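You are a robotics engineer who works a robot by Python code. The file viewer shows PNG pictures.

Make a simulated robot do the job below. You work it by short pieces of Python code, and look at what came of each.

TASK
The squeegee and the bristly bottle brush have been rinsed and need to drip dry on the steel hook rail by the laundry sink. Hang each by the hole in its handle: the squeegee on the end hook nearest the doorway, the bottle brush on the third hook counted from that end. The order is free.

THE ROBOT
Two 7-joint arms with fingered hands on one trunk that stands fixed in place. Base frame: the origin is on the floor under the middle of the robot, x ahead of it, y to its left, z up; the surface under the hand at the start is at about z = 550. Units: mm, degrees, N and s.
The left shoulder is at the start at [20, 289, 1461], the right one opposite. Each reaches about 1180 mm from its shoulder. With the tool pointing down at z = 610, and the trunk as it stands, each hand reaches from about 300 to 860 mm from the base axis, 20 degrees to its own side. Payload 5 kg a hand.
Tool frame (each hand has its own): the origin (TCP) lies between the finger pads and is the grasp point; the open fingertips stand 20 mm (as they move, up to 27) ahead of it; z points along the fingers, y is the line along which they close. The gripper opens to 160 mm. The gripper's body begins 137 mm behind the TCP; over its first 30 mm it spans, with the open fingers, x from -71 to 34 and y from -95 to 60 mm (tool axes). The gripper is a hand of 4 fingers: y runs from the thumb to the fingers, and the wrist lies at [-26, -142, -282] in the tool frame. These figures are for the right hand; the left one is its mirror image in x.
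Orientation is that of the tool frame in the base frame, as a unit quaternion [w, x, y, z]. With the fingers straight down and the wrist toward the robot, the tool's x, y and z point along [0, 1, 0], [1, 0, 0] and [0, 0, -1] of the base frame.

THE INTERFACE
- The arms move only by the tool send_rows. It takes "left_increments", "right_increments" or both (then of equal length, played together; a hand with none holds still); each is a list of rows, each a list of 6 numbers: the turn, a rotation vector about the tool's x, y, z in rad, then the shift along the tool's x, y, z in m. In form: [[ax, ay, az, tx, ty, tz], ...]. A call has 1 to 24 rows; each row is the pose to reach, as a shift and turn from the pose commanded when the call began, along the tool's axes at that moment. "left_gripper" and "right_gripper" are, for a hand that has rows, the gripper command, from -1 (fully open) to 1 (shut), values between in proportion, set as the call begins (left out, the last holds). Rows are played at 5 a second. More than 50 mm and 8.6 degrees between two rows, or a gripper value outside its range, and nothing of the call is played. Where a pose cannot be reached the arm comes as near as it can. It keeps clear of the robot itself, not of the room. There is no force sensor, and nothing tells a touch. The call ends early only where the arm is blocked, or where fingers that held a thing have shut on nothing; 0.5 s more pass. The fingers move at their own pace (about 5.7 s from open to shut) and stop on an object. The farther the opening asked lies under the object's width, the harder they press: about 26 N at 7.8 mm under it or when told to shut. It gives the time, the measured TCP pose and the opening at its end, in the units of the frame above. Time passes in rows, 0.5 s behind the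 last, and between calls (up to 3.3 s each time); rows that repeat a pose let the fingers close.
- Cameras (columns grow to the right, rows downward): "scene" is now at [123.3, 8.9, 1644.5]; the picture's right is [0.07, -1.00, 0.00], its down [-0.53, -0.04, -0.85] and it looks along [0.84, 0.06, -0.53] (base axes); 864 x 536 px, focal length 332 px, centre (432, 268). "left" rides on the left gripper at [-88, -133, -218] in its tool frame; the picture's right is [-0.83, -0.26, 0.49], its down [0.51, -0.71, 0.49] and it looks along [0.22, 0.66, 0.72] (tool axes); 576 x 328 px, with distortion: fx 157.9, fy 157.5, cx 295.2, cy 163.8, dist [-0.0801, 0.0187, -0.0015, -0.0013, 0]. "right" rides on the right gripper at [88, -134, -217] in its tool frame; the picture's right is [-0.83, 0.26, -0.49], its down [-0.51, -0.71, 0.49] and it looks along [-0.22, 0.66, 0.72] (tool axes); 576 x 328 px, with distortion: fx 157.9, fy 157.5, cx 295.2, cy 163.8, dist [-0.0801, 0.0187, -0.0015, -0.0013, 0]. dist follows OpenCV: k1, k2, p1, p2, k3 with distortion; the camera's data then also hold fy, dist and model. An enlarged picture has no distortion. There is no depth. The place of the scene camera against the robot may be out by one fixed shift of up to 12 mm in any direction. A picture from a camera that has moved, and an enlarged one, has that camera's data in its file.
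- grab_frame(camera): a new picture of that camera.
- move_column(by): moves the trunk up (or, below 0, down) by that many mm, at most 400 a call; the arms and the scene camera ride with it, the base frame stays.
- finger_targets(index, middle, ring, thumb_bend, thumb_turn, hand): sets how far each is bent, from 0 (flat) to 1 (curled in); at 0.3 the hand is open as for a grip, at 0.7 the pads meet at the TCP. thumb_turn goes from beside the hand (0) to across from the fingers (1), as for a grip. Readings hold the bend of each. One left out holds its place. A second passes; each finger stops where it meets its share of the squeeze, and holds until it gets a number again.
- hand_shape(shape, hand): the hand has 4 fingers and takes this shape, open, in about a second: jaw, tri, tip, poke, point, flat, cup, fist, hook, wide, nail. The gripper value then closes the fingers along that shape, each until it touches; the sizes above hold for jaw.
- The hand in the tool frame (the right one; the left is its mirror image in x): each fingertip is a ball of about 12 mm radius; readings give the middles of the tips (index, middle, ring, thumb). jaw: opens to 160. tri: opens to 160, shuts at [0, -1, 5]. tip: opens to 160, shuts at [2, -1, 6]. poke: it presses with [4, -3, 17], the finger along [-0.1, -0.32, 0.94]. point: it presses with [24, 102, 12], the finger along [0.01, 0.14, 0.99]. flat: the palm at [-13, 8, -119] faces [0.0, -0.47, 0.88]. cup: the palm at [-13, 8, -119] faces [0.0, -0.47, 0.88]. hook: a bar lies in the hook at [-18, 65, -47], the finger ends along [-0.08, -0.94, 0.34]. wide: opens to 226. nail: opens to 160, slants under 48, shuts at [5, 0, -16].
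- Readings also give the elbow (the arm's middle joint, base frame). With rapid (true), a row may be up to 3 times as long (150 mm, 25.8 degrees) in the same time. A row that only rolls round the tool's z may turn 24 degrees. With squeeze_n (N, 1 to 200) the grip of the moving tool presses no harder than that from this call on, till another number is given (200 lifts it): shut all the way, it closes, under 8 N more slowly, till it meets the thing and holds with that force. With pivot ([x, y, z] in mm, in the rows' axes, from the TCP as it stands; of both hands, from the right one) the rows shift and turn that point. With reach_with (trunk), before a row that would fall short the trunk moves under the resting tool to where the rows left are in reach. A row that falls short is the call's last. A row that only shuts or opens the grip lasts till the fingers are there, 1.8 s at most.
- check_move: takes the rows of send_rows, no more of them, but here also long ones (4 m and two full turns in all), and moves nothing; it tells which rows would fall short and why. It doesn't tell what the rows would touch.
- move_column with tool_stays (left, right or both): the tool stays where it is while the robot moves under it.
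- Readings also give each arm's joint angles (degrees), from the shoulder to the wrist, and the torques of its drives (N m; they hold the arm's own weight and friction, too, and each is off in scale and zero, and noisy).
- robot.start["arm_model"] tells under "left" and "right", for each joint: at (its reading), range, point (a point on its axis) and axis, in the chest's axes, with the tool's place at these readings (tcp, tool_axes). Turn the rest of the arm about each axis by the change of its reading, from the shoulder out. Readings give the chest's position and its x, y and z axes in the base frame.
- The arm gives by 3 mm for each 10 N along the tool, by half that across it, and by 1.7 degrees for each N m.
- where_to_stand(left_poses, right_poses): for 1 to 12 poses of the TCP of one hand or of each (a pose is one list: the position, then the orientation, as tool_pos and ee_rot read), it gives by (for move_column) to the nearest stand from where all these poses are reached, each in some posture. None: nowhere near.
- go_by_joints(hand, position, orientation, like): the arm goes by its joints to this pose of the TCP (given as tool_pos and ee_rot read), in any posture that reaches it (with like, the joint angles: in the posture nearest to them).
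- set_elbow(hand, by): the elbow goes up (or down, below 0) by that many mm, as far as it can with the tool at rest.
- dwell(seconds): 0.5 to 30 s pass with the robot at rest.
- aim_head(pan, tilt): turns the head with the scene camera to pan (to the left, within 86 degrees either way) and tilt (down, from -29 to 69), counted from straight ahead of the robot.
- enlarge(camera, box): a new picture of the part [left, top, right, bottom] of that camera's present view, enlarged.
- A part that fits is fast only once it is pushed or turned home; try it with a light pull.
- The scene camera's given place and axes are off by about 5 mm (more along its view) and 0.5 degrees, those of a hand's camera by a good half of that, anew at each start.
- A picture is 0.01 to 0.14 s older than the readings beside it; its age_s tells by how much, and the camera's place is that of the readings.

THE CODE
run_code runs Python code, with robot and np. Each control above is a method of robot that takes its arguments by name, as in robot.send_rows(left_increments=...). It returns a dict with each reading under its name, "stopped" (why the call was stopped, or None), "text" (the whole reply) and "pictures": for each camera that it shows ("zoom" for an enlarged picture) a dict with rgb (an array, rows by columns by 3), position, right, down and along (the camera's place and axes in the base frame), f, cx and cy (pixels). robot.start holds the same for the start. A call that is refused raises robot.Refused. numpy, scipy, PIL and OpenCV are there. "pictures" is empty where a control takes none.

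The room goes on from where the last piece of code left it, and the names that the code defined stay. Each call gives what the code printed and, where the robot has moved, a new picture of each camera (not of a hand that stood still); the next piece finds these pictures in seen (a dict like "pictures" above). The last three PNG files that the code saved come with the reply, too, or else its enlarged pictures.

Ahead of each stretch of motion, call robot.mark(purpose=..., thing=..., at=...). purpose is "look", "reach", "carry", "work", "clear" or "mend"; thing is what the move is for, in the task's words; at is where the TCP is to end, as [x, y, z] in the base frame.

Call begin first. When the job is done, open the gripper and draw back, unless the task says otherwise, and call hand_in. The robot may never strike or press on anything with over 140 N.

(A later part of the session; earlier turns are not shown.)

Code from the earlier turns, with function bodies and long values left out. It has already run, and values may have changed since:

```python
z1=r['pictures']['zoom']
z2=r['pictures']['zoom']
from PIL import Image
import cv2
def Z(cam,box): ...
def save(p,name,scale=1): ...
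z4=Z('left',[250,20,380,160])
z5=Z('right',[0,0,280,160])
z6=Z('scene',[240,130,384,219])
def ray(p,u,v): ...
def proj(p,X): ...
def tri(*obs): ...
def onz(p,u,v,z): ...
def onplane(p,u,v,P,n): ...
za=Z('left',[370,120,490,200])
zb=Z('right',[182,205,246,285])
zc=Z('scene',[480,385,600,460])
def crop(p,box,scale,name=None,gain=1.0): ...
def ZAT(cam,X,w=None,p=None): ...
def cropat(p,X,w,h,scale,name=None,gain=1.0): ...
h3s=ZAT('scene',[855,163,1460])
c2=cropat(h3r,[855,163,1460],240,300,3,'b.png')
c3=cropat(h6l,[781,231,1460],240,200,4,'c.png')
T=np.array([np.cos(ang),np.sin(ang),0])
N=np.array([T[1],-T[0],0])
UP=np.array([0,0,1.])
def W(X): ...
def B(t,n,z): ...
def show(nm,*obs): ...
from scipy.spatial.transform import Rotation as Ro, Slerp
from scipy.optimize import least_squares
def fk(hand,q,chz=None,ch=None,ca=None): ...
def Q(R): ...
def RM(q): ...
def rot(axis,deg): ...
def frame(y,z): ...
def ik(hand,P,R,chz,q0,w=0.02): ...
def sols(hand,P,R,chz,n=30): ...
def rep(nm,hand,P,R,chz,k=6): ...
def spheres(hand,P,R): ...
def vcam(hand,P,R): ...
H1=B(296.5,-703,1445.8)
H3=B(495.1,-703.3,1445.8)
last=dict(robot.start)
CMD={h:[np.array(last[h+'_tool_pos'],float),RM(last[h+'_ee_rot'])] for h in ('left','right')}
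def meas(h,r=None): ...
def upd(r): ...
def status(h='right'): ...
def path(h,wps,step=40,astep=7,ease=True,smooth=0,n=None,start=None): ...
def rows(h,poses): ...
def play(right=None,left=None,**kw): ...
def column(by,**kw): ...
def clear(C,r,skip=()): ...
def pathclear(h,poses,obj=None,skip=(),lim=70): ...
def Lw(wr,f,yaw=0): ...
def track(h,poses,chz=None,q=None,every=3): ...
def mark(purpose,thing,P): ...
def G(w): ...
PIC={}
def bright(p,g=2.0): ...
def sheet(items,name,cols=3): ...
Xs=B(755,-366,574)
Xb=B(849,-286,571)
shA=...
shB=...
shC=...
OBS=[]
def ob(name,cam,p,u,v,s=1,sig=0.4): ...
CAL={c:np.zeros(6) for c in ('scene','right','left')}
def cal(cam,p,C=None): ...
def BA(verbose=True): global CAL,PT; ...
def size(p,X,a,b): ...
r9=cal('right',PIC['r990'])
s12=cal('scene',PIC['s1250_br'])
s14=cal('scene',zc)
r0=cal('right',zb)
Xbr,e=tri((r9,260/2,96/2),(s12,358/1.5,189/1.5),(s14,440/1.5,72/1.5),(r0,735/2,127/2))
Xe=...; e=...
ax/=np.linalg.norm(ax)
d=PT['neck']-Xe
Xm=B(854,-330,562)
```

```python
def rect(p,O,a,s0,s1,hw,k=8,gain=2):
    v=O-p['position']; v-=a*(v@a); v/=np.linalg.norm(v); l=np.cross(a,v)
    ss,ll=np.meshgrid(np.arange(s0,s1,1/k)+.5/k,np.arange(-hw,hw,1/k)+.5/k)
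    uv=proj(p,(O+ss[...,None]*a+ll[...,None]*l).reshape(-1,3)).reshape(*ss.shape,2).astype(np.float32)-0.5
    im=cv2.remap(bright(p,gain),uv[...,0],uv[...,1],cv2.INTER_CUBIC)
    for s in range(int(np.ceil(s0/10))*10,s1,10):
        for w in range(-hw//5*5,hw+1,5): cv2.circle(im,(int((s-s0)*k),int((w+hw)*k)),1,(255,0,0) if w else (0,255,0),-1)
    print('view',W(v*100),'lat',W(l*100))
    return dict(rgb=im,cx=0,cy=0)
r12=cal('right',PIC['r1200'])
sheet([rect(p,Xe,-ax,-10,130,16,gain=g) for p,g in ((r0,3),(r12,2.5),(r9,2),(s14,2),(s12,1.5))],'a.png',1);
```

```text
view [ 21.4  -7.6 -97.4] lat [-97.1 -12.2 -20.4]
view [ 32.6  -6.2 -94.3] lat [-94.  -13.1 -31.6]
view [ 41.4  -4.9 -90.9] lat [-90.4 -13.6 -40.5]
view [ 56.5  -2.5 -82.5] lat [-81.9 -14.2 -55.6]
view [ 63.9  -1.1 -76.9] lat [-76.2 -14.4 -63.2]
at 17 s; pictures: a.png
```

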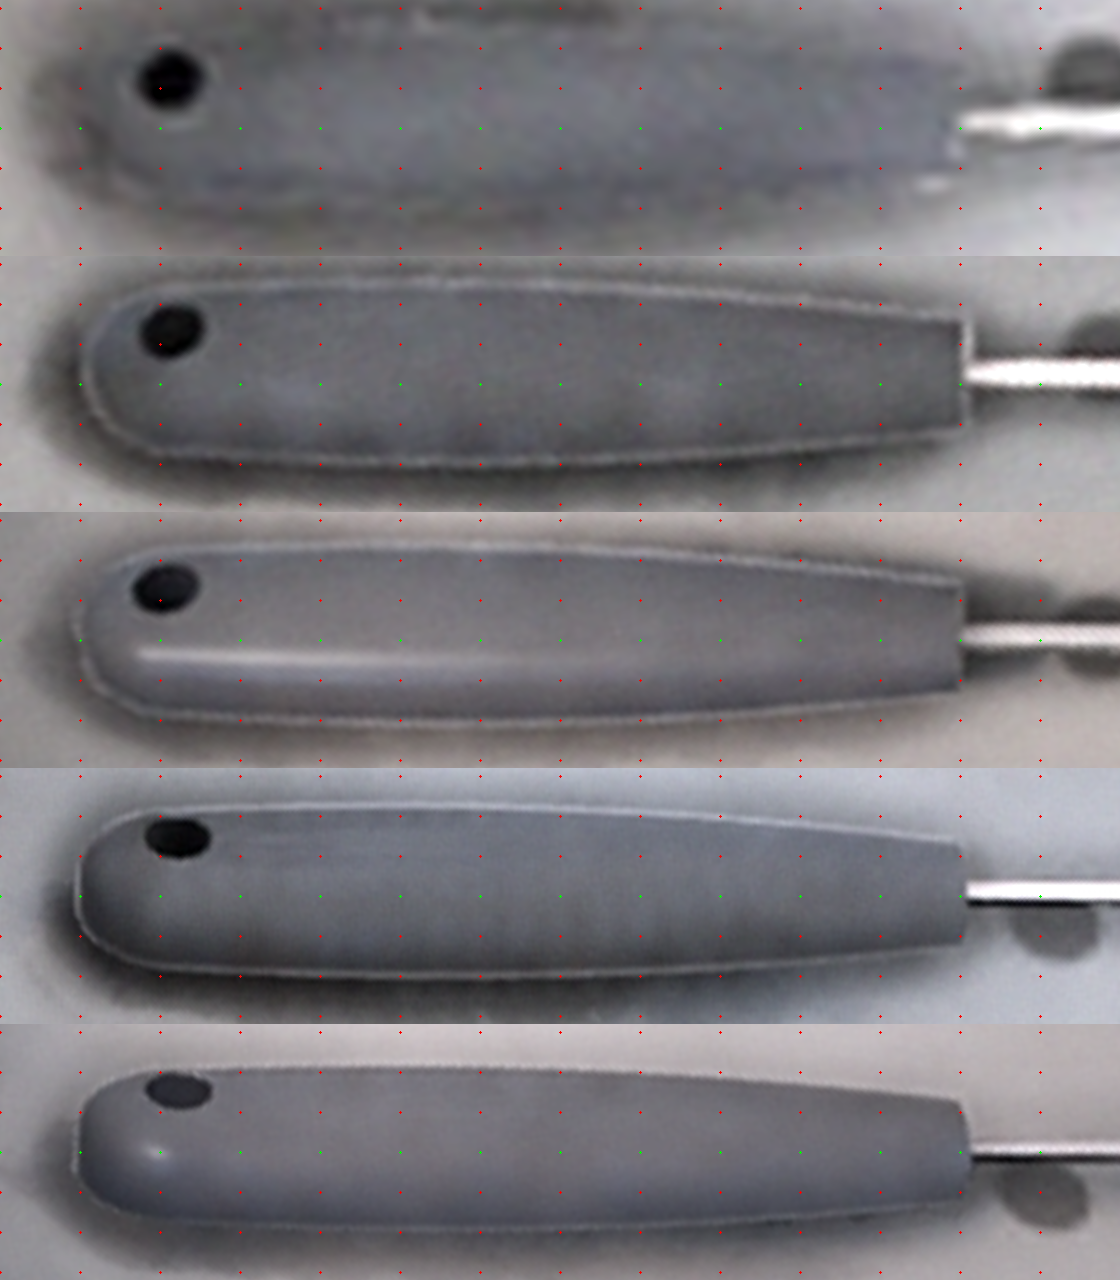

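```python
def sync(h='right'): CMD[h]=list(meas(h))
Xe2=Xe+B(0.9,0,-0.4); xa=-ax
yb=np.cross(-UP,xa); yb/=np.linalg.norm(yb); Rg=np.stack([xa,yb,np.cross(xa,yb)],1)
Pg=Xe2+66*xa-5.5*Rg[:,2]+1.0*yb
print(W(Pg),W(Rg[:,1]*100),W(Rg[:,2]*100))
sync(); mark('reach','bottle brush',Pg)
pr=path('right',[(Pg+45*UP,Rg),(Pg+4*UP,Rg)],step=25,smooth=1)
txt=robot.check_move(right_increments=rows('right',pr))['text']; print(txt)
if txt.startswith('every row'):
    play(right=pr); status()
    a=ZAT('right',Pg); b=ZAT('scene',Pg); save(bright(a),'a.png',2); save(bright(b,1.6),'b.png',1.5)
```

```text
[ 855.2 -336.5  568.4] [99.5 10.4  0. ] [  1.  -10.  -99.5]
every row is in reach
right fingertips at the last pose, as now bent (base frame): [[880.0, -378.0, 568.0], [855.0, -399.0, 565.0], [793.0, -384.0, 655.0], [815.0, -325.0, 569.0]]
right t=18.5 stopped None tcp [ 842.9 -358.3  574.5] wall [ 851.7 -336.7  574.5] err [-3.5 -0.2  2.1] [ 0.1  0.  -0.4] w 57.3
   q [85.5, -10.2, -20.0, 56.6, -59.2, -14.0, 124.0] elbow(w) [ 481.2 -164.6 1181.5] chest [7.1, 3.2, 1250.5]
   tips [[16.1, 40.2, 6.3], [-15.4, 39.2, 5.8], [-45.3, -11.2, -87.2], [0.1, -42.5, 4.4]] [0.56, 0.57, 0.95, 0.55, 1.0]
at 19 s; pictures: scene, right, a.png, b.png
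```

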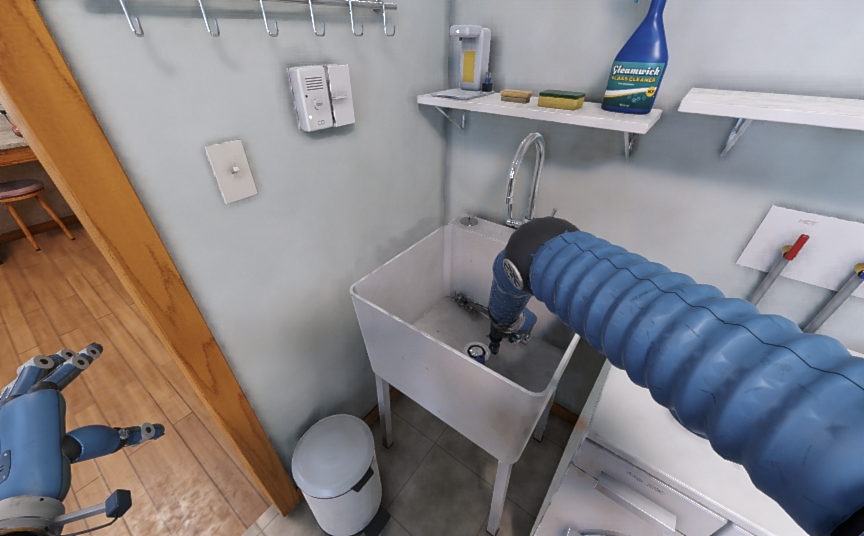

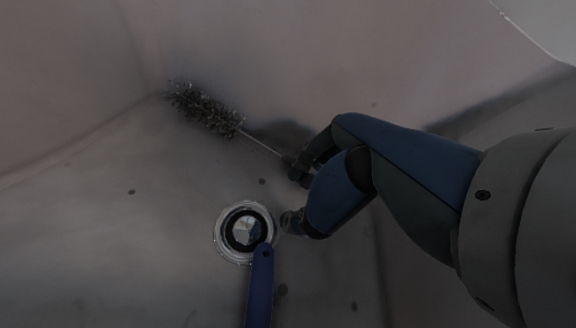

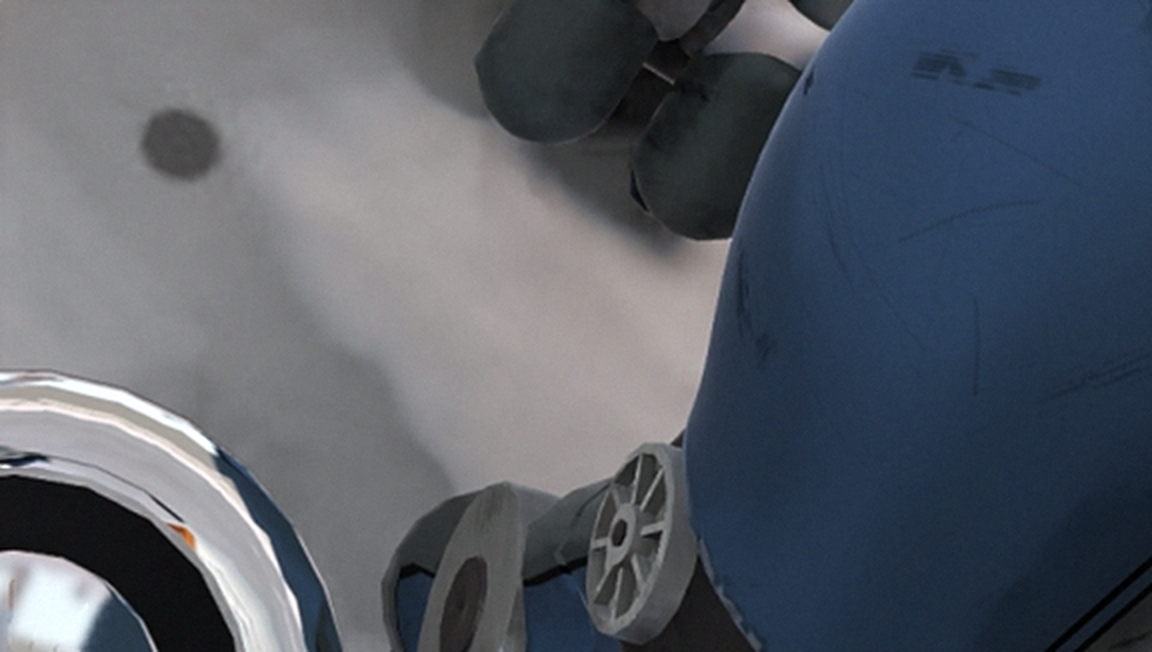

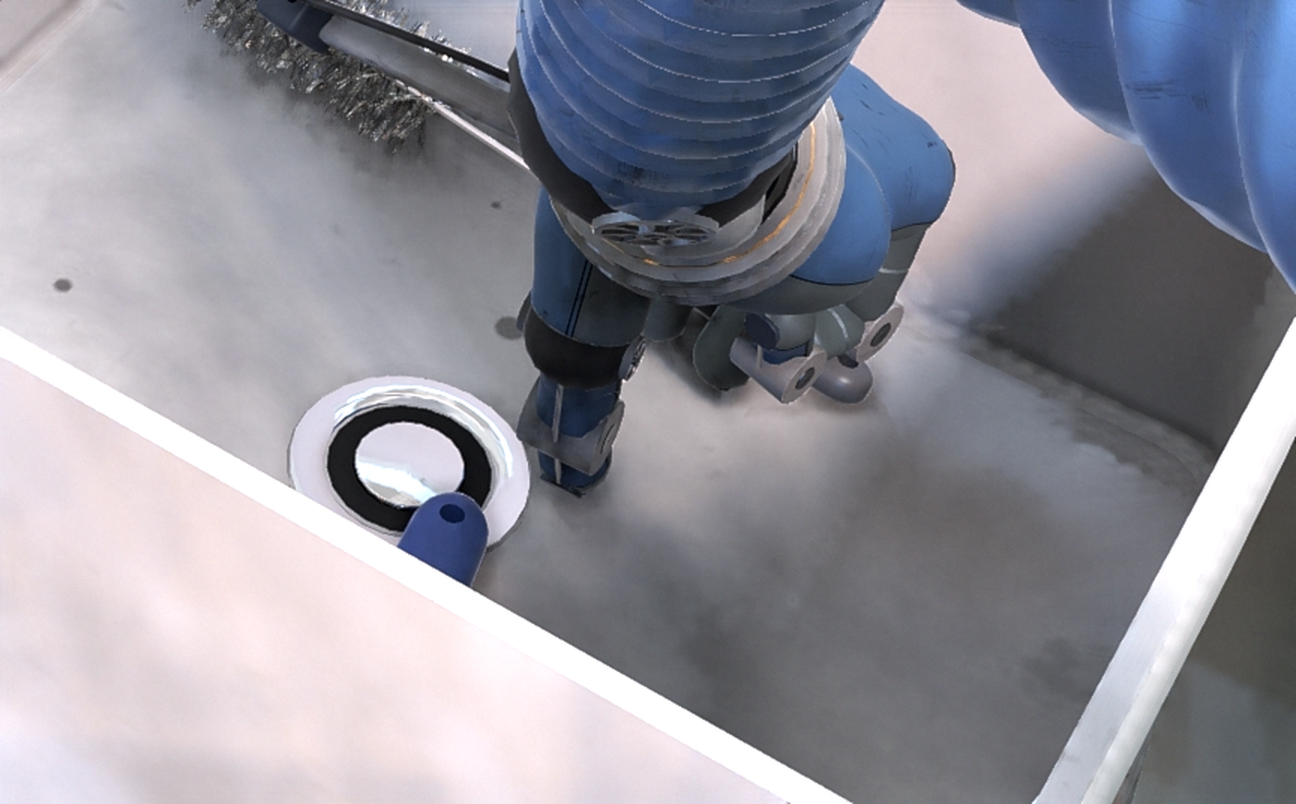

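```python
print(last['right_joint torques'])
a=ZAT('right',B(920,-400,565)); b=ZAT('right',B(930,-500,575),w=140); c=ZAT('scene',B(915,-300,565),w=72)
save(bright(a,2.5),'a.png',2); save(bright(b,2.5),'b.png',2); save(bright(c,1.6),'c.png',1.5)
```

```text
[51.1, -1.46, -7.31, -14.17, -0.73, -0.75, -0.06]
at 19 s; pictures: a.png, b.png, c.png
```

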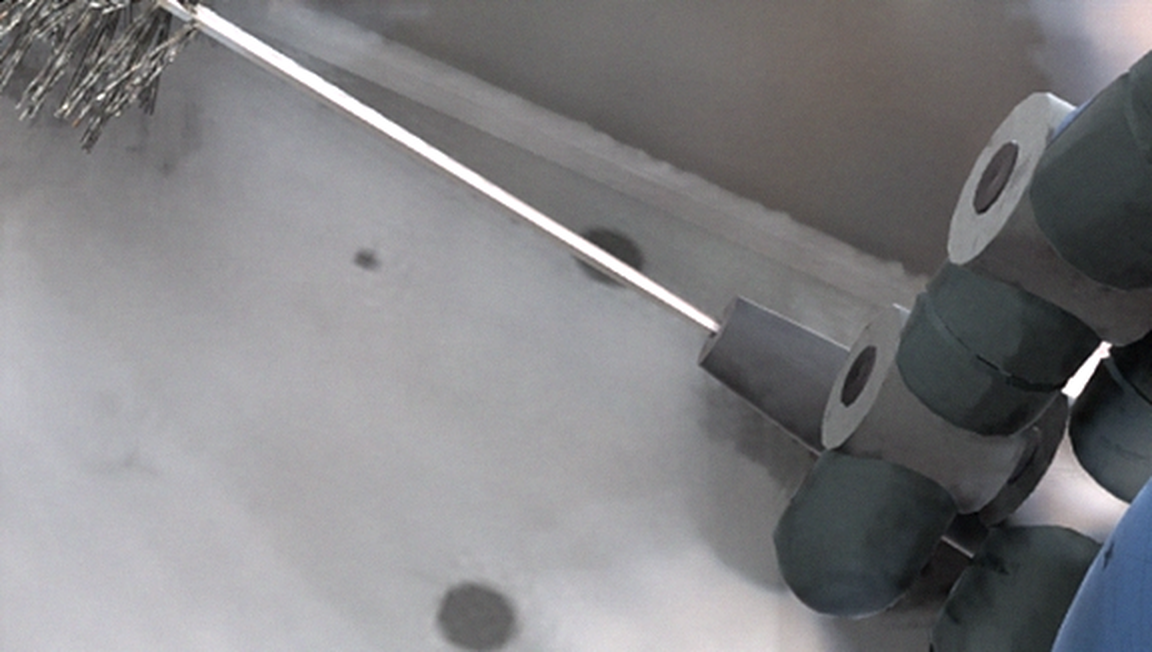

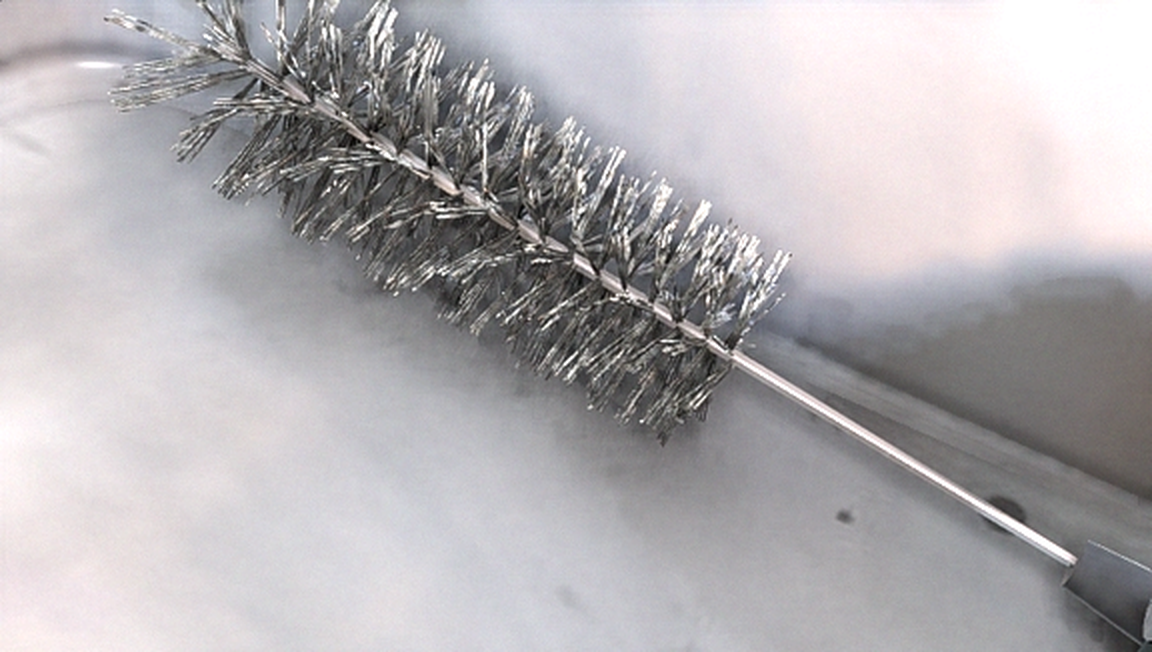

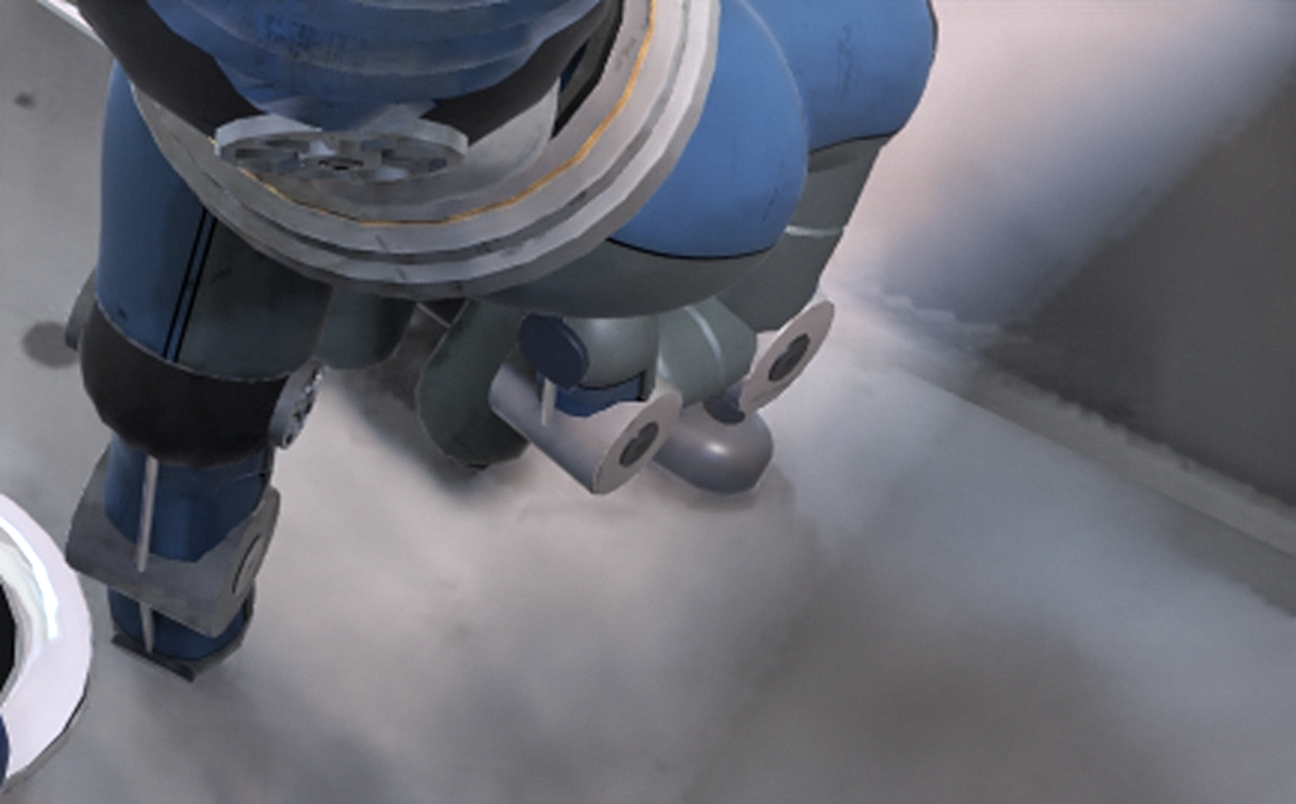

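```python
ra=cal('right',a); rb=cal('right',b); sc2=cal('scene',c)
print('neck',W(onz(ra,718/2,329/2,568)),W(onz(rb,1076/2,561/2,568)))
print('brist',W(onz(rb,733/2,354/2,577.2)))
print('spot1',W(onz(ra,607/2,257/2,548.4)))
print('end',W(onz(sc2,765/1.5,470/1.5,556.7)),'hole',W(onz(sc2,725/1.5,410/1.5,564)))
for uv in [(400,48),(600,125),(790,215),(925,275)]: print('wallfoot',W(onz(ra,uv[0]/2,uv[1]/2,552)))
for uv in [(400,90),(600,180),(860,310)]: print('fillet',W(onz(ra,uv[0]/2,uv[1]/2,548.4)))
d=Z('scene',[500,240,620,315]); save(d,'a.png',1.5)
e=Z('right',[180,60,420,200]); save(bright(e,2.5),'b.png',2)
f=Z('scene',[0,330,200,536]); save(f,'c.png',1.5)
```

```text
neck [ 928.  -378.8  568. ] [ 928.6 -378.8  568. ]
brist [ 938.1 -474.   577.2]
spot1 [ 950.8 -398.9  548.4]
end [ 916.2 -269.   556.7] hole [ 919.  -279.7  564. ]
wallfoot [ 974.6 -447.4  552. ]
wallfoot [ 977.5 -409.   552. ]
wallfoot [ 976.2 -369.4  552. ]
wallfoot [ 976.3 -340.3  552. ]
fillet [ 968.3 -444.4  548.4]
fillet [ 967.8 -405.1  548.4]
fillet [ 964.  -350.5  548.4]
at 19 s; pictures: a.png, b.png, c.png
```

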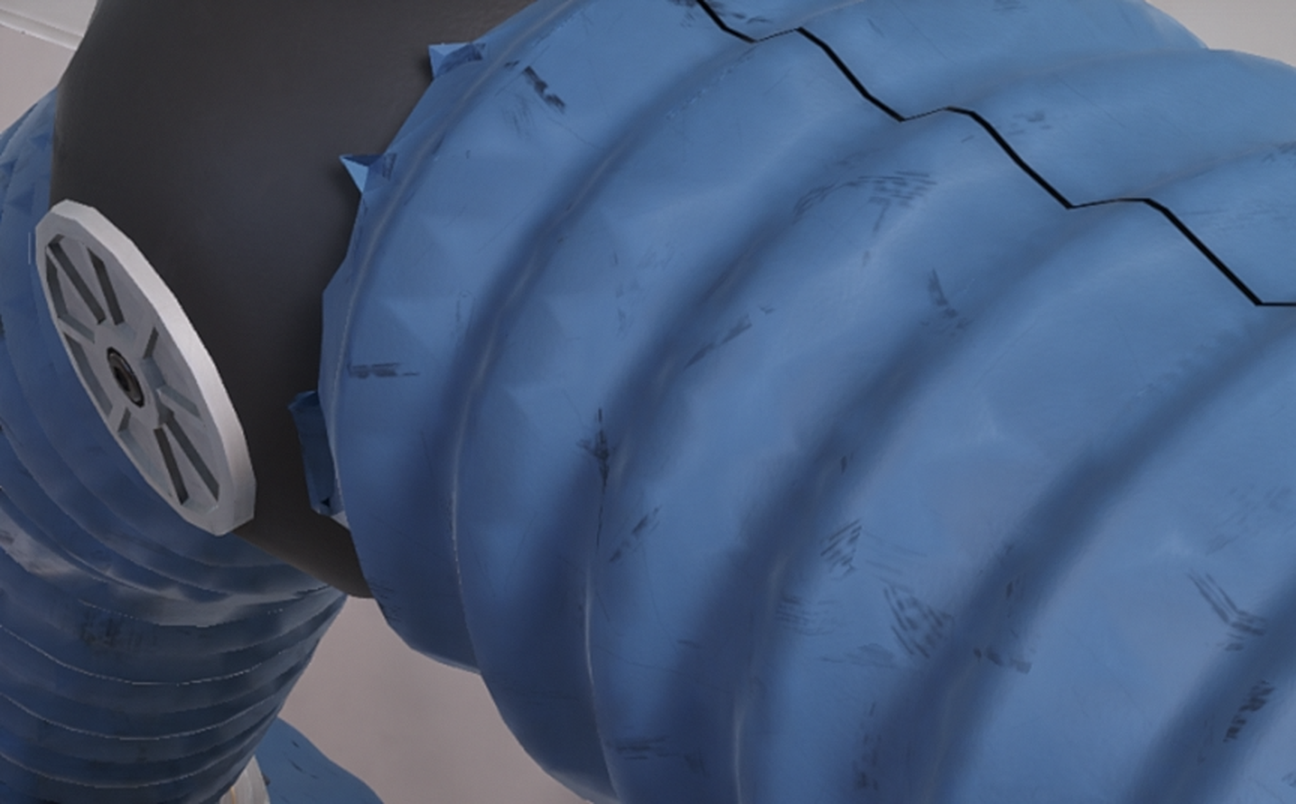

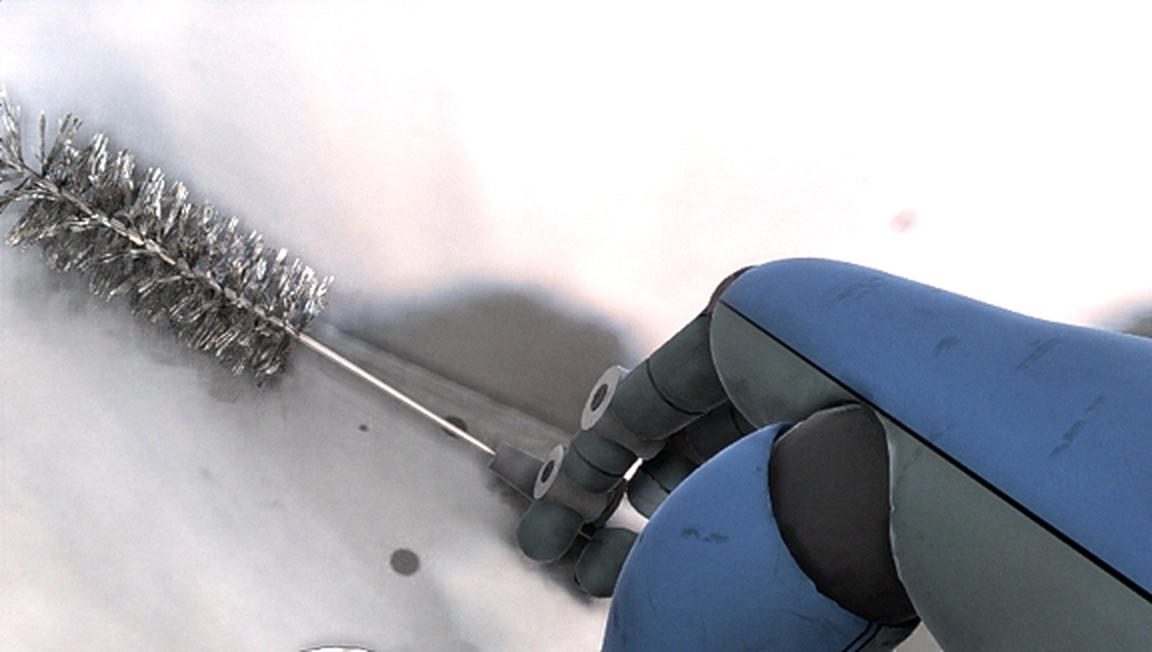

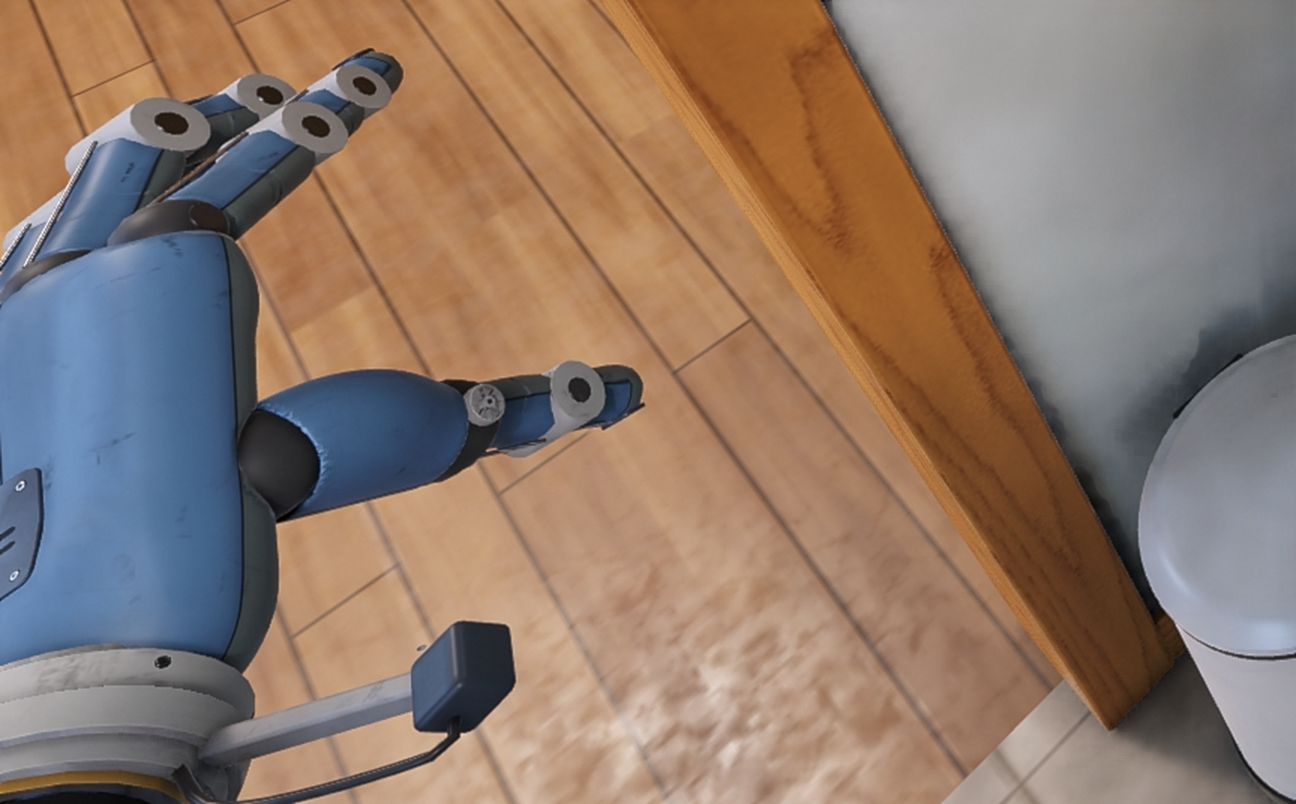

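```python
def intool(h,p,u,v,x,PR=None):
    P,R=PR or meas(h); return R.T@(onplane(p,u,v,P+R[:,0]*x,R[:,0])-P)
fc=cal('scene',f)
for nm,uv,x in [('i tip',(385,70),-11),('i DIP',(364,86),-23),('i PIP',(316,126),-24),('i PIP top',(305,100),-24),('m DIP',(268,95),7),('m PIP',(171,123),5),('m PIP top',(160,98),5),('i MCP',(175,225),-11),('th IP',(585,390),-13),('th MP',(486,404),-17),('th tip',(625,388),0)]:
    print(nm,intool('left',fc,uv[0]/1.5,uv[1]/1.5,x))
for nm,uv,x in [('i tip',(855,545),16),('i DIP',(858,375),27.5),('i PIP',(996,176),28),('i PIP top',(1045,93),28)]:
    print(nm,intool('right',ra,uv[0]/2,uv[1]/2,x))
for nm,uv,x in [('r tip',(600,340),-45),('r DIP',(638,443),-58),('r PIP',(790,356),-60),('m tip',(475,405),-15.5),('th tip',(180,610),0),('th IP',(248,563),-13)]:
    print(nm,intool('right',sc2,uv[0]/1.5,uv[1]/1.5,x))
s0=cal('scene',z1)
for uv in [(600,12),(700,70),(850,155)]: print('back rim inner',W(onz(s0,*uv,866)))
r0f=cal('right',zb)
for uv in [(985,85),(1050,260)]: print('back rim inner',W(onz(r0f,uv[0]/2,uv[1]/2,866)))
print('wall spot',W(tri((cal('scene',z1),662,198),(cal('left',za),692/2,101/2),(cal('right',e),903/2,221/2))[0]))
print('right rim',W(onz(r0f,900/2,590/2,866)),W(onz(r0f,1050/2,487/2,866)),W(onz(s0,700,520,866)))
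print('front rim',W(onz(r0f,175/2,50/2,866)),W(onz(r0f,250/2,600/2,866)))
print('right foot',W(onz(r0f,700/2,585/2,552)),W(onz(r0f,900/2,470/2,552)))
```

```text
i tip [-11.   93.3  13.5]
i DIP [-23.   83.4 -18.6]
i PIP [-24.   71.  -53.1]
i PIP top [-24.   83.9 -48.6]
m DIP [  7.  103.4 -20.8]
m PIP [  5.  101.3 -67. ]
m PIP top [  5.  113.4 -63.3]
i MCP [ -11.    53.5 -112.9]
th IP [-13.  -86.  -23.4]
th MP [-17.  -67.9 -71.2]
th tip [ -0.  -95.3  12.4]
i tip [16.  39.9  2.7]
i DIP [27.5 64.  -5.2]
i PIP [ 28.   82.3 -40.1]
i PIP top [ 28.   93.8 -49.6]
r tip [-45.   -2.4 -74.2]
r DIP [-58.   -3.5 -58. ]
r PIP [-60.   66.  -24.5]
m tip [-15.5  38.1   5.7]
th tip [ -0.  -38.8  12.8]
th IP [-13.  -48.7 -22.7]
back rim inner [ 988.8 -383.5  866. ]
back rim inner [ 986.4 -291.4  866. ]
back rim inner [ 985.4 -171.1  866. ]
back rim inner [ 987.2 -397.3  866. ]
back rim inner [ 988.4 -258.3  866. ]
wall spot [ 981.9 -282.1  715. ]
right rim [ 819.3 -125.5  866. ] [ 931.8 -126.7  866. ] [ 623.1 -123.   866. ]
front rim [ 518.  -592.3  866. ] [ 516.7 -293.7  866. ]
right foot [ 754.  -144.4  552. ] [ 925.1 -140.9  552. ]
at 19 s; pictures: none, as the robot has not moved
```

```python
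def chain(pts,k=4):
    pts=np.array(pts,float); return np.concatenate([np.linspace(a,b,k,endpoint=False) for a,b in zip(pts[:-1],pts[1:])]+[pts[-1:]])
HC=np.concatenate([chain([[16,22,6,12],[16,47,0,14],[15,69,-32,16],[11,53,-113,20]]),chain([[-15.5,23,6,12],[-16,50,2,14],[-17,80,-30,16],[-18,58,-120,20]]),
  chain([[-45,-11,-87,12],[-46,0,-58,14],[-47,62,-28,16],[-55,50,-115,22]]),chain([[0,-23,5,12],[0,-32,-22,16],[0,-35,-70,21],[0,-30,-130,28]]),
  [[-18,-30,-165,55],[-26,-100,-228,52],[88,-134,-217,25],[-26,-142,-282,50]]])
def hangR(tilt,az,rho):
    # object frame: x from hole to tail, z along the hole (down at first)
    return rot(T,tilt)@rot(UP,-az)@frame(-T,-UP)@rot([1,0,0],-rho)
print(W(hangR(15,0,0)[:,2]*100), W(hangR(0,0,18)@np.array([0,np.sin(np.radians(18)),-np.cos(np.radians(18))])*100))
def railclear(P,R):
    C=P+HC[:,:3]@R.T; return (np.hypot(C@N+740,C[:,2]-1480)-6-HC[:,3]).min(), (C@N+775-HC[:,3]).min()
H1=PT['h1']; H3=PT['h3']
for rho in (-35,-18,0,18,35):
    s=''
    for az in (10,20,30,40,50):
        R=hangR(15,az,rho); P=H3+15*UP-R@np.array([-72,0,5.5]); wr=P+R@np.array([-26,-142,-282])
        s+=' | az%d d%.0f r%.0f'%(az,np.linalg.norm(wr-[20,-289,1650]),min(railclear(P,R)[0],railclear(P-25*UP,R)[0]))
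    print(rho,s)
print([np.linalg.norm(fk('right',[90,0,0,q4,0,0,0])[2][5]-fk('right',[90,0,0,q4,0,0,0])[2][1]).round() for q4 in (2,15,25,35,45)])
```

```text
[ -0.  -25.9 -96.6] [  0.   0. 100.]
-35  | az10 d815 r25 | az20 d823 r8 | az30 d833 r-6 | az40 d843 r-17 | az50 d855 r-18
-18  | az10 d830 r32 | az20 d821 r19 | az30 d813 r6 | az40 d807 r-6 | az50 d803 r-17
0  | az10 d859 r37 | az20 d833 r27 | az30 d809 r17 | az40 d785 r5 | az50 d765 r-5
18  | az10 d899 r44 | az20 d860 r35 | az30 d821 r26 | az40 d784 r17 | az50 d748 r9
35  | az10 d941 r50 | az20 d895 r44 | az30 d848 r38 | az40 d801 r32 | az50 d756 r26
[np.float64(861.0), np.float64(862.0), np.float64(855.0), np.float64(841.0), np.float64(821.0)]
at 19 s; pictures: none, as the robot has not moved
```

```python
Xe3=Xe2+B(69.3,2.8,0)
Pd=Xe3+84*xa-71.5*yb-12*Rg[:,2]; print(W(Pd))
mark('mend','bottle brush',Pd)
up=Pd+32*UP-6*T
play(right=path('right',[(CMD['right'][0]+B(-8,-3,14),Rg),(up,Rg)],step=20,smooth=0.5)); status()
upd(robot.finger_targets(index=0.31,middle=0.3,hand='right')); status()
a=ZAT('right',B(925,-380,570),w=140); c=ZAT('scene',B(915,-320,580),w=100)
save(bright(a,2.5),'a.png',2); save(bright(c,1.6),'c.png',1.5)
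```

```text
[ 854.2 -358.4  576.6]
right t=20.4 stopped None tcp [ 853.1 -336.6  608.8] wall [ 843.8 -359.3  608.8] err [-4.4 -0.9  0.2] [ 0.1 -0.1 -0.2] w 58.2
   q [89.7, -11.3, -17.5, 59.3, -57.7, -16.0, 121.3] elbow(w) [ 473.9 -171.  1214.1] chest [7.1, 1.8, 1248.2]
   tips [[16.1, 40.2, 6.3], [-15.0, 40.2, 5.9], [-45.3, -11.2, -87.2], [0.1, -42.5, 4.4]] [0.56, 0.56, 0.95, 0.55, 1.0]
right t=22.6 stopped None tcp [ 852.3 -337.2  610. ] wall [ 843.6 -358.3  610. ] err [-4.6  0.   1.4] [ 0.1  0.  -0.1] w 105.6
   q [89.8, -11.5, -17.7, 59.6, -57.7, -15.7, 121.5] elbow(w) [ 476.1 -174.  1216.7] chest [7.1, 1.8, 1248.2]
   tips [[10.4, 78.3, 8.4], [-18.6, 92.6, 6.2], [-45.3, -11.2, -87.2], [0.1, -42.5, 4.4]] [0.36, 0.3, 0.95, 0.5, 1.0]
at 23 s; pictures: scene, right, a.png, c.png
```

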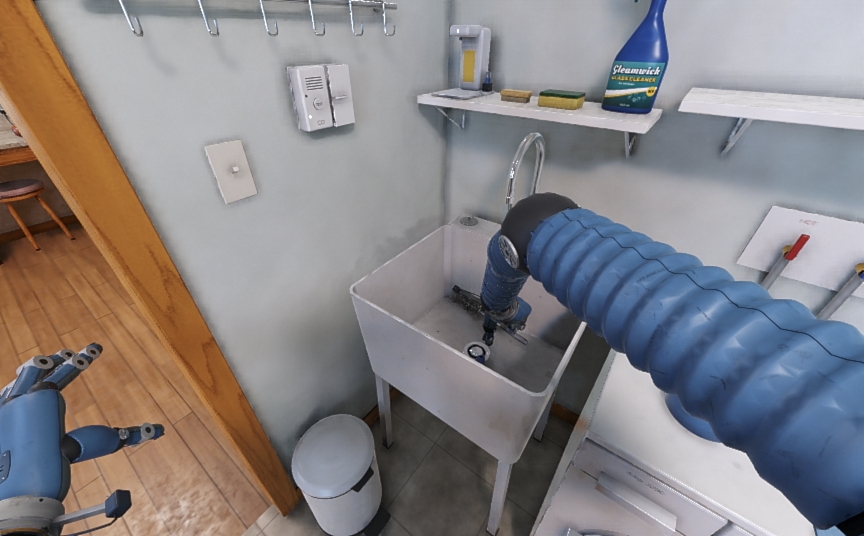

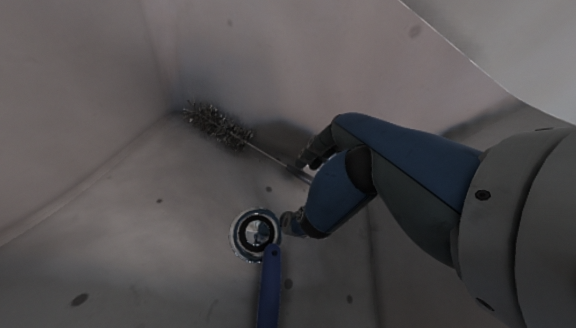

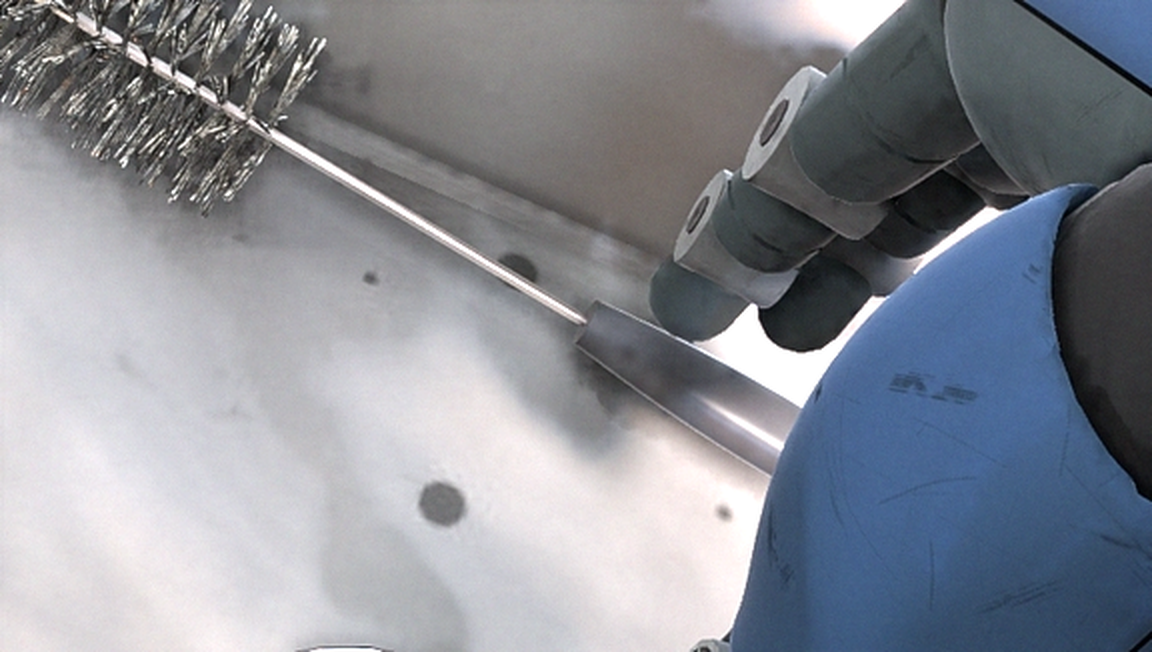

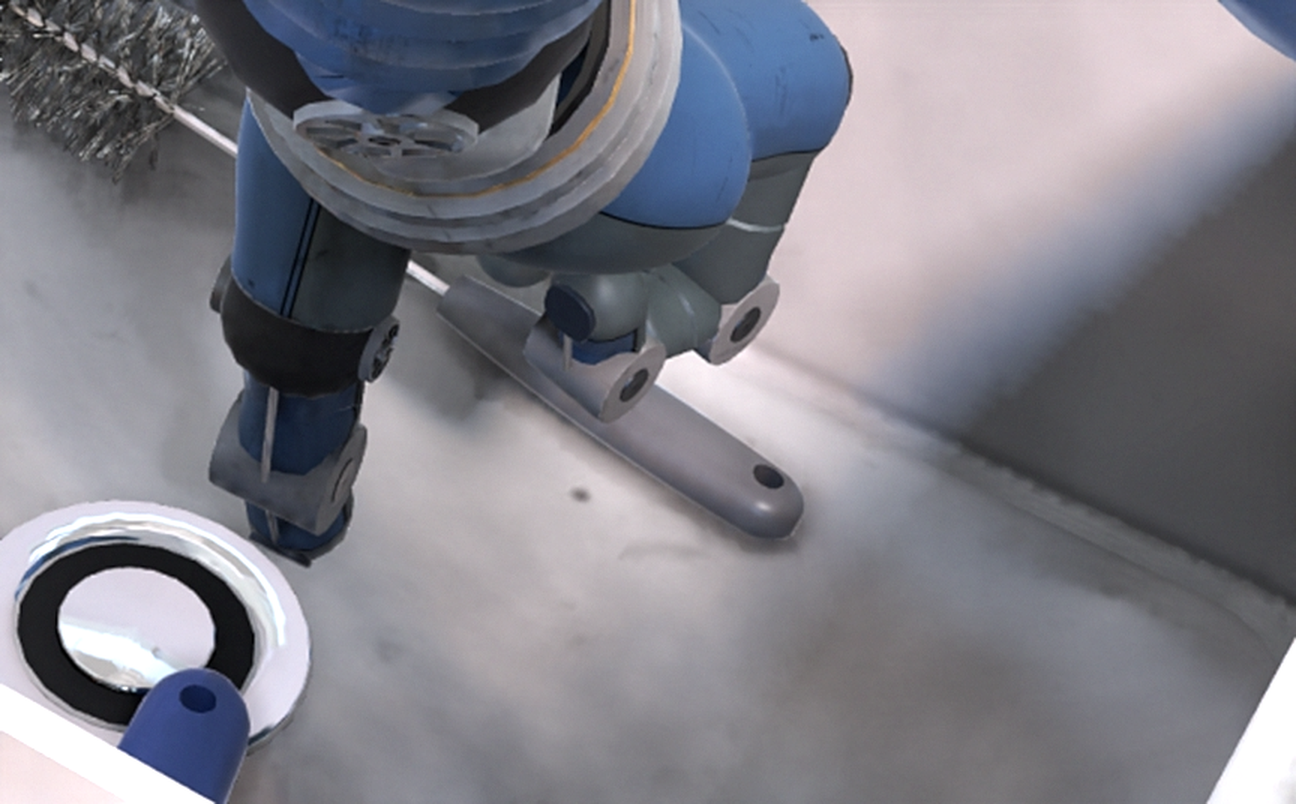

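```python
ra=cal('right',a); sc3=cal('scene',c)
print('neck',W(tri((ra,586/2,322/2),(sc3,447/1.5,291/1.5))[0]),W(onz(ra,586/2,322/2,568)),'hole',W(onz(sc3,768/1.5,476/1.5,563.9)))
upd(robot.finger_targets(index=0.29,hand='right')); status()
if last['right_fingertips'][0][1]>86:
    sync()
    play(right=path('right',[(Pd+18*UP,Rg),(Pd,Rg)],step=12,smooth=0.5)); status()
a=ZAT('right',B(925,-380,570),w=140); c=ZAT('scene',B(915,-320,580),w=100)
save(bright(a,2.5),'a.png',2); save(bright(c,1.6),'c.png',1.5)
```

```text
neck [ 927.7 -379.6  567.5] [ 927.9 -379.5  568. ] hole [ 919.8 -280.5  563.9]
right t=24.0 stopped None tcp [ 852.2 -337.5  609.9] wall [ 843.8 -358.1  609.9] err [-4.4  0.3  1.3] [ 0.  -0.  -0.1] w 119.0
   q [89.8, -11.4, -17.7, 59.5, -57.7, -15.7, 121.5] elbow(w) [ 474.7 -172.8 1215.8] chest [7.1, 1.8, 1248.2]
   tips [[10.7, 91.1, 4.7], [-18.6, 92.6, 6.2], [-45.3, -11.2, -87.2], [0.1, -42.5, 4.4]] [0.3, 0.3, 0.95, 0.5, 1.0]
right t=25.8 stopped None tcp [ 860.1 -344.8  578.9] wall [ 854.5 -358.4  578.9] err [ 0.3 -0.   2.3] [ 0.1  0.  -0.2] w 123.6
   q [84.9, -8.0, -14.4, 51.8, -59.4, -18.8, 119.1] elbow(w) [ 491.  -152.6 1175.9] chest [7.4, 1.7, 1250.2]
   tips [[10.8, 95.6, 3.0], [-18.6, 92.6, 6.2], [-45.3, -11.2, -87.2], [0.1, -42.5, 4.4]] [0.28, 0.3, 0.95, 0.5, 1.0]
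at 26 s; pictures: scene, right, a.png, c.png
```

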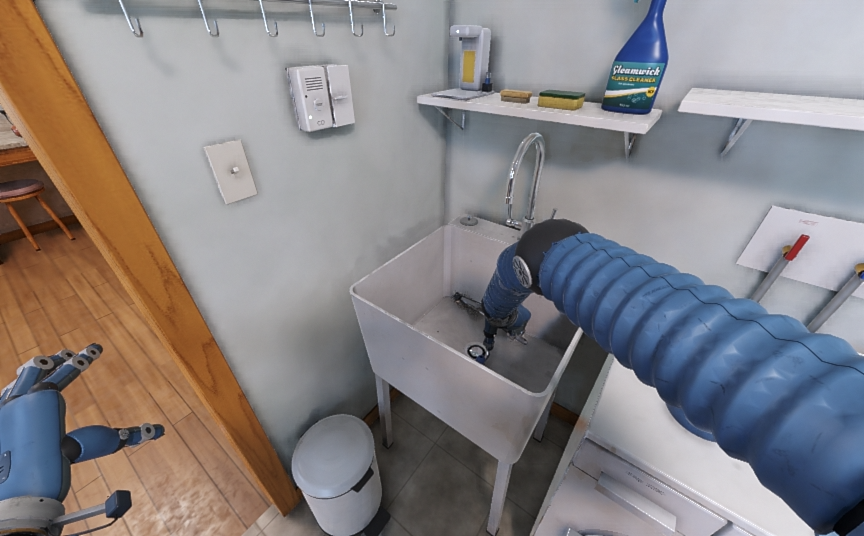

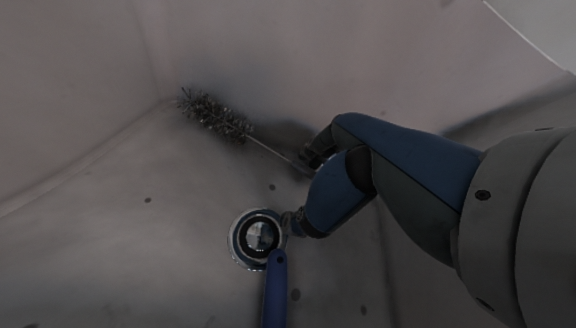

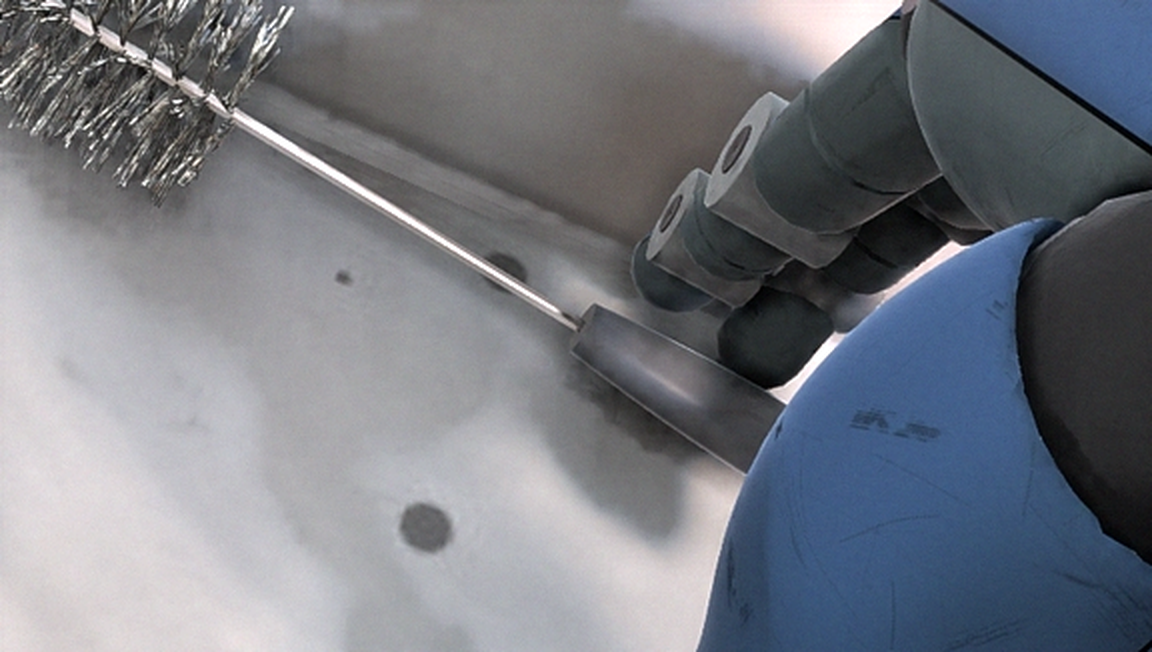

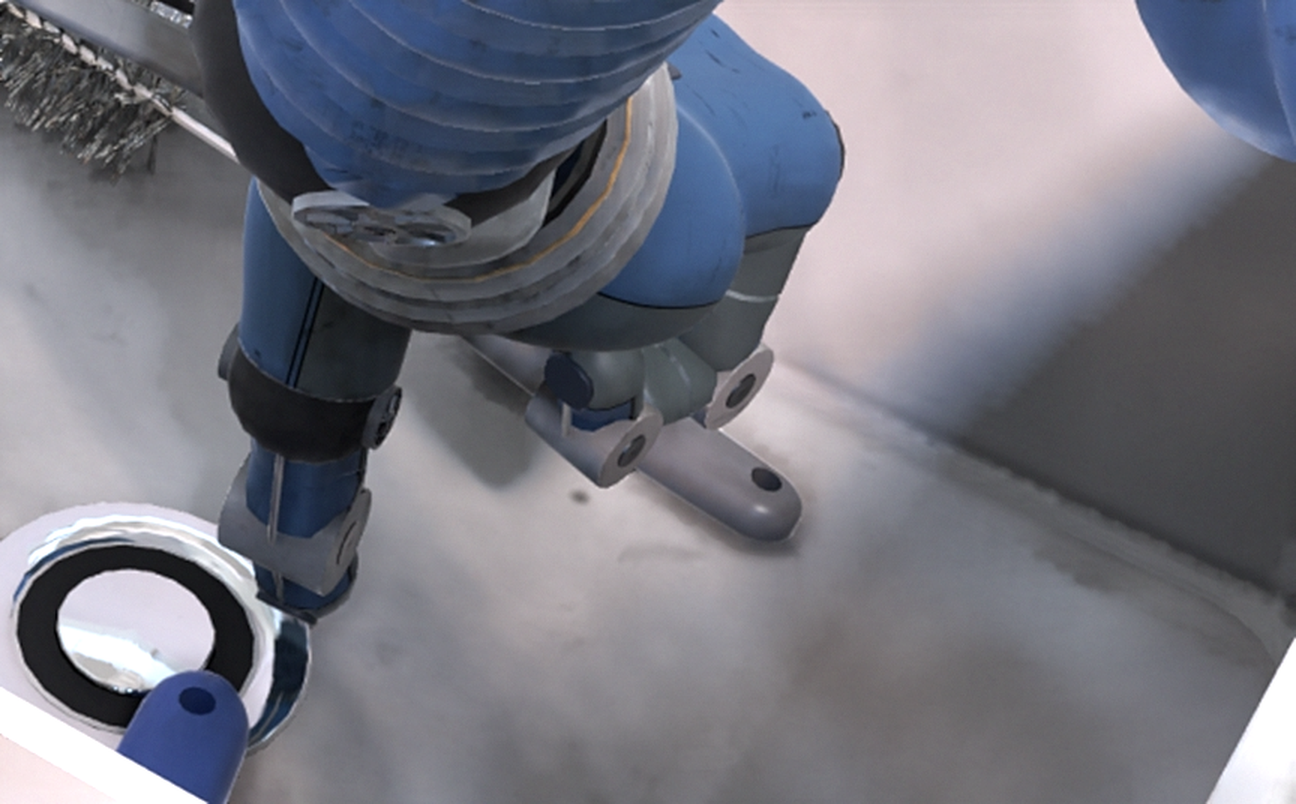

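```python
sync(); Pd2=Pd+B(-8,0,-1.8); mark('mend','bottle brush',Pd2)
play(right=path('right',[(Pd2,Rg)],n=3)); status()
upd(robot.finger_targets(index=0.46,middle=0.42,hand='right')); status()
a=ZAT('right',B(905,-400,570),w=160); c=ZAT('scene',B(900,-320,580),w=100)
save(bright(a,2.5),'a.png',2); save(bright(c,1.6),'c.png',1.5)
```

```text
right t=26.9 stopped None tcp [ 854.1 -338.   571.6] wall [ 845.5 -359.   571.6] err [-0.7 -0.6 -3.2] [-0.2 -0.1  0.2] w 123.6
   q [84.5, -9.3, -15.9, 52.6, -59.4, -18.6, 121.4] elbow(w) [ 481.1 -161.8 1176.6] chest [7.3, 1.9, 1250.2]
   tips [[10.8, 95.6, 3.0], [-19.7, 93.5, 5.0], [-45.3, -11.2, -87.2], [0.1, -42.5, 4.4]] [0.28, 0.3, 0.95, 0.51, 1.0]
right t=28.4 stopped None tcp [ 854.9 -341.1  571.7] wall [ 848.2 -357.4  571.7] err [ 2.   1.  -3.1] [-0.4 -0.3  0.2] w 117.9
   q [84.5, -9.4, -16.0, 52.6, -59.4, -18.8, 121.5] elbow(w) [ 486.8 -158.3 1174.8] chest [7.2, 1.9, 1250.2]
   tips [[10.3, 90.8, 4.7], [-20.9, 82.4, 6.7], [-45.3, -11.2, -87.2], [0.1, -42.5, 4.4]] [0.31, 0.35, 0.95, 0.5, 1.0]
at 28 s; pictures: scene, right, a.png, c.png
```

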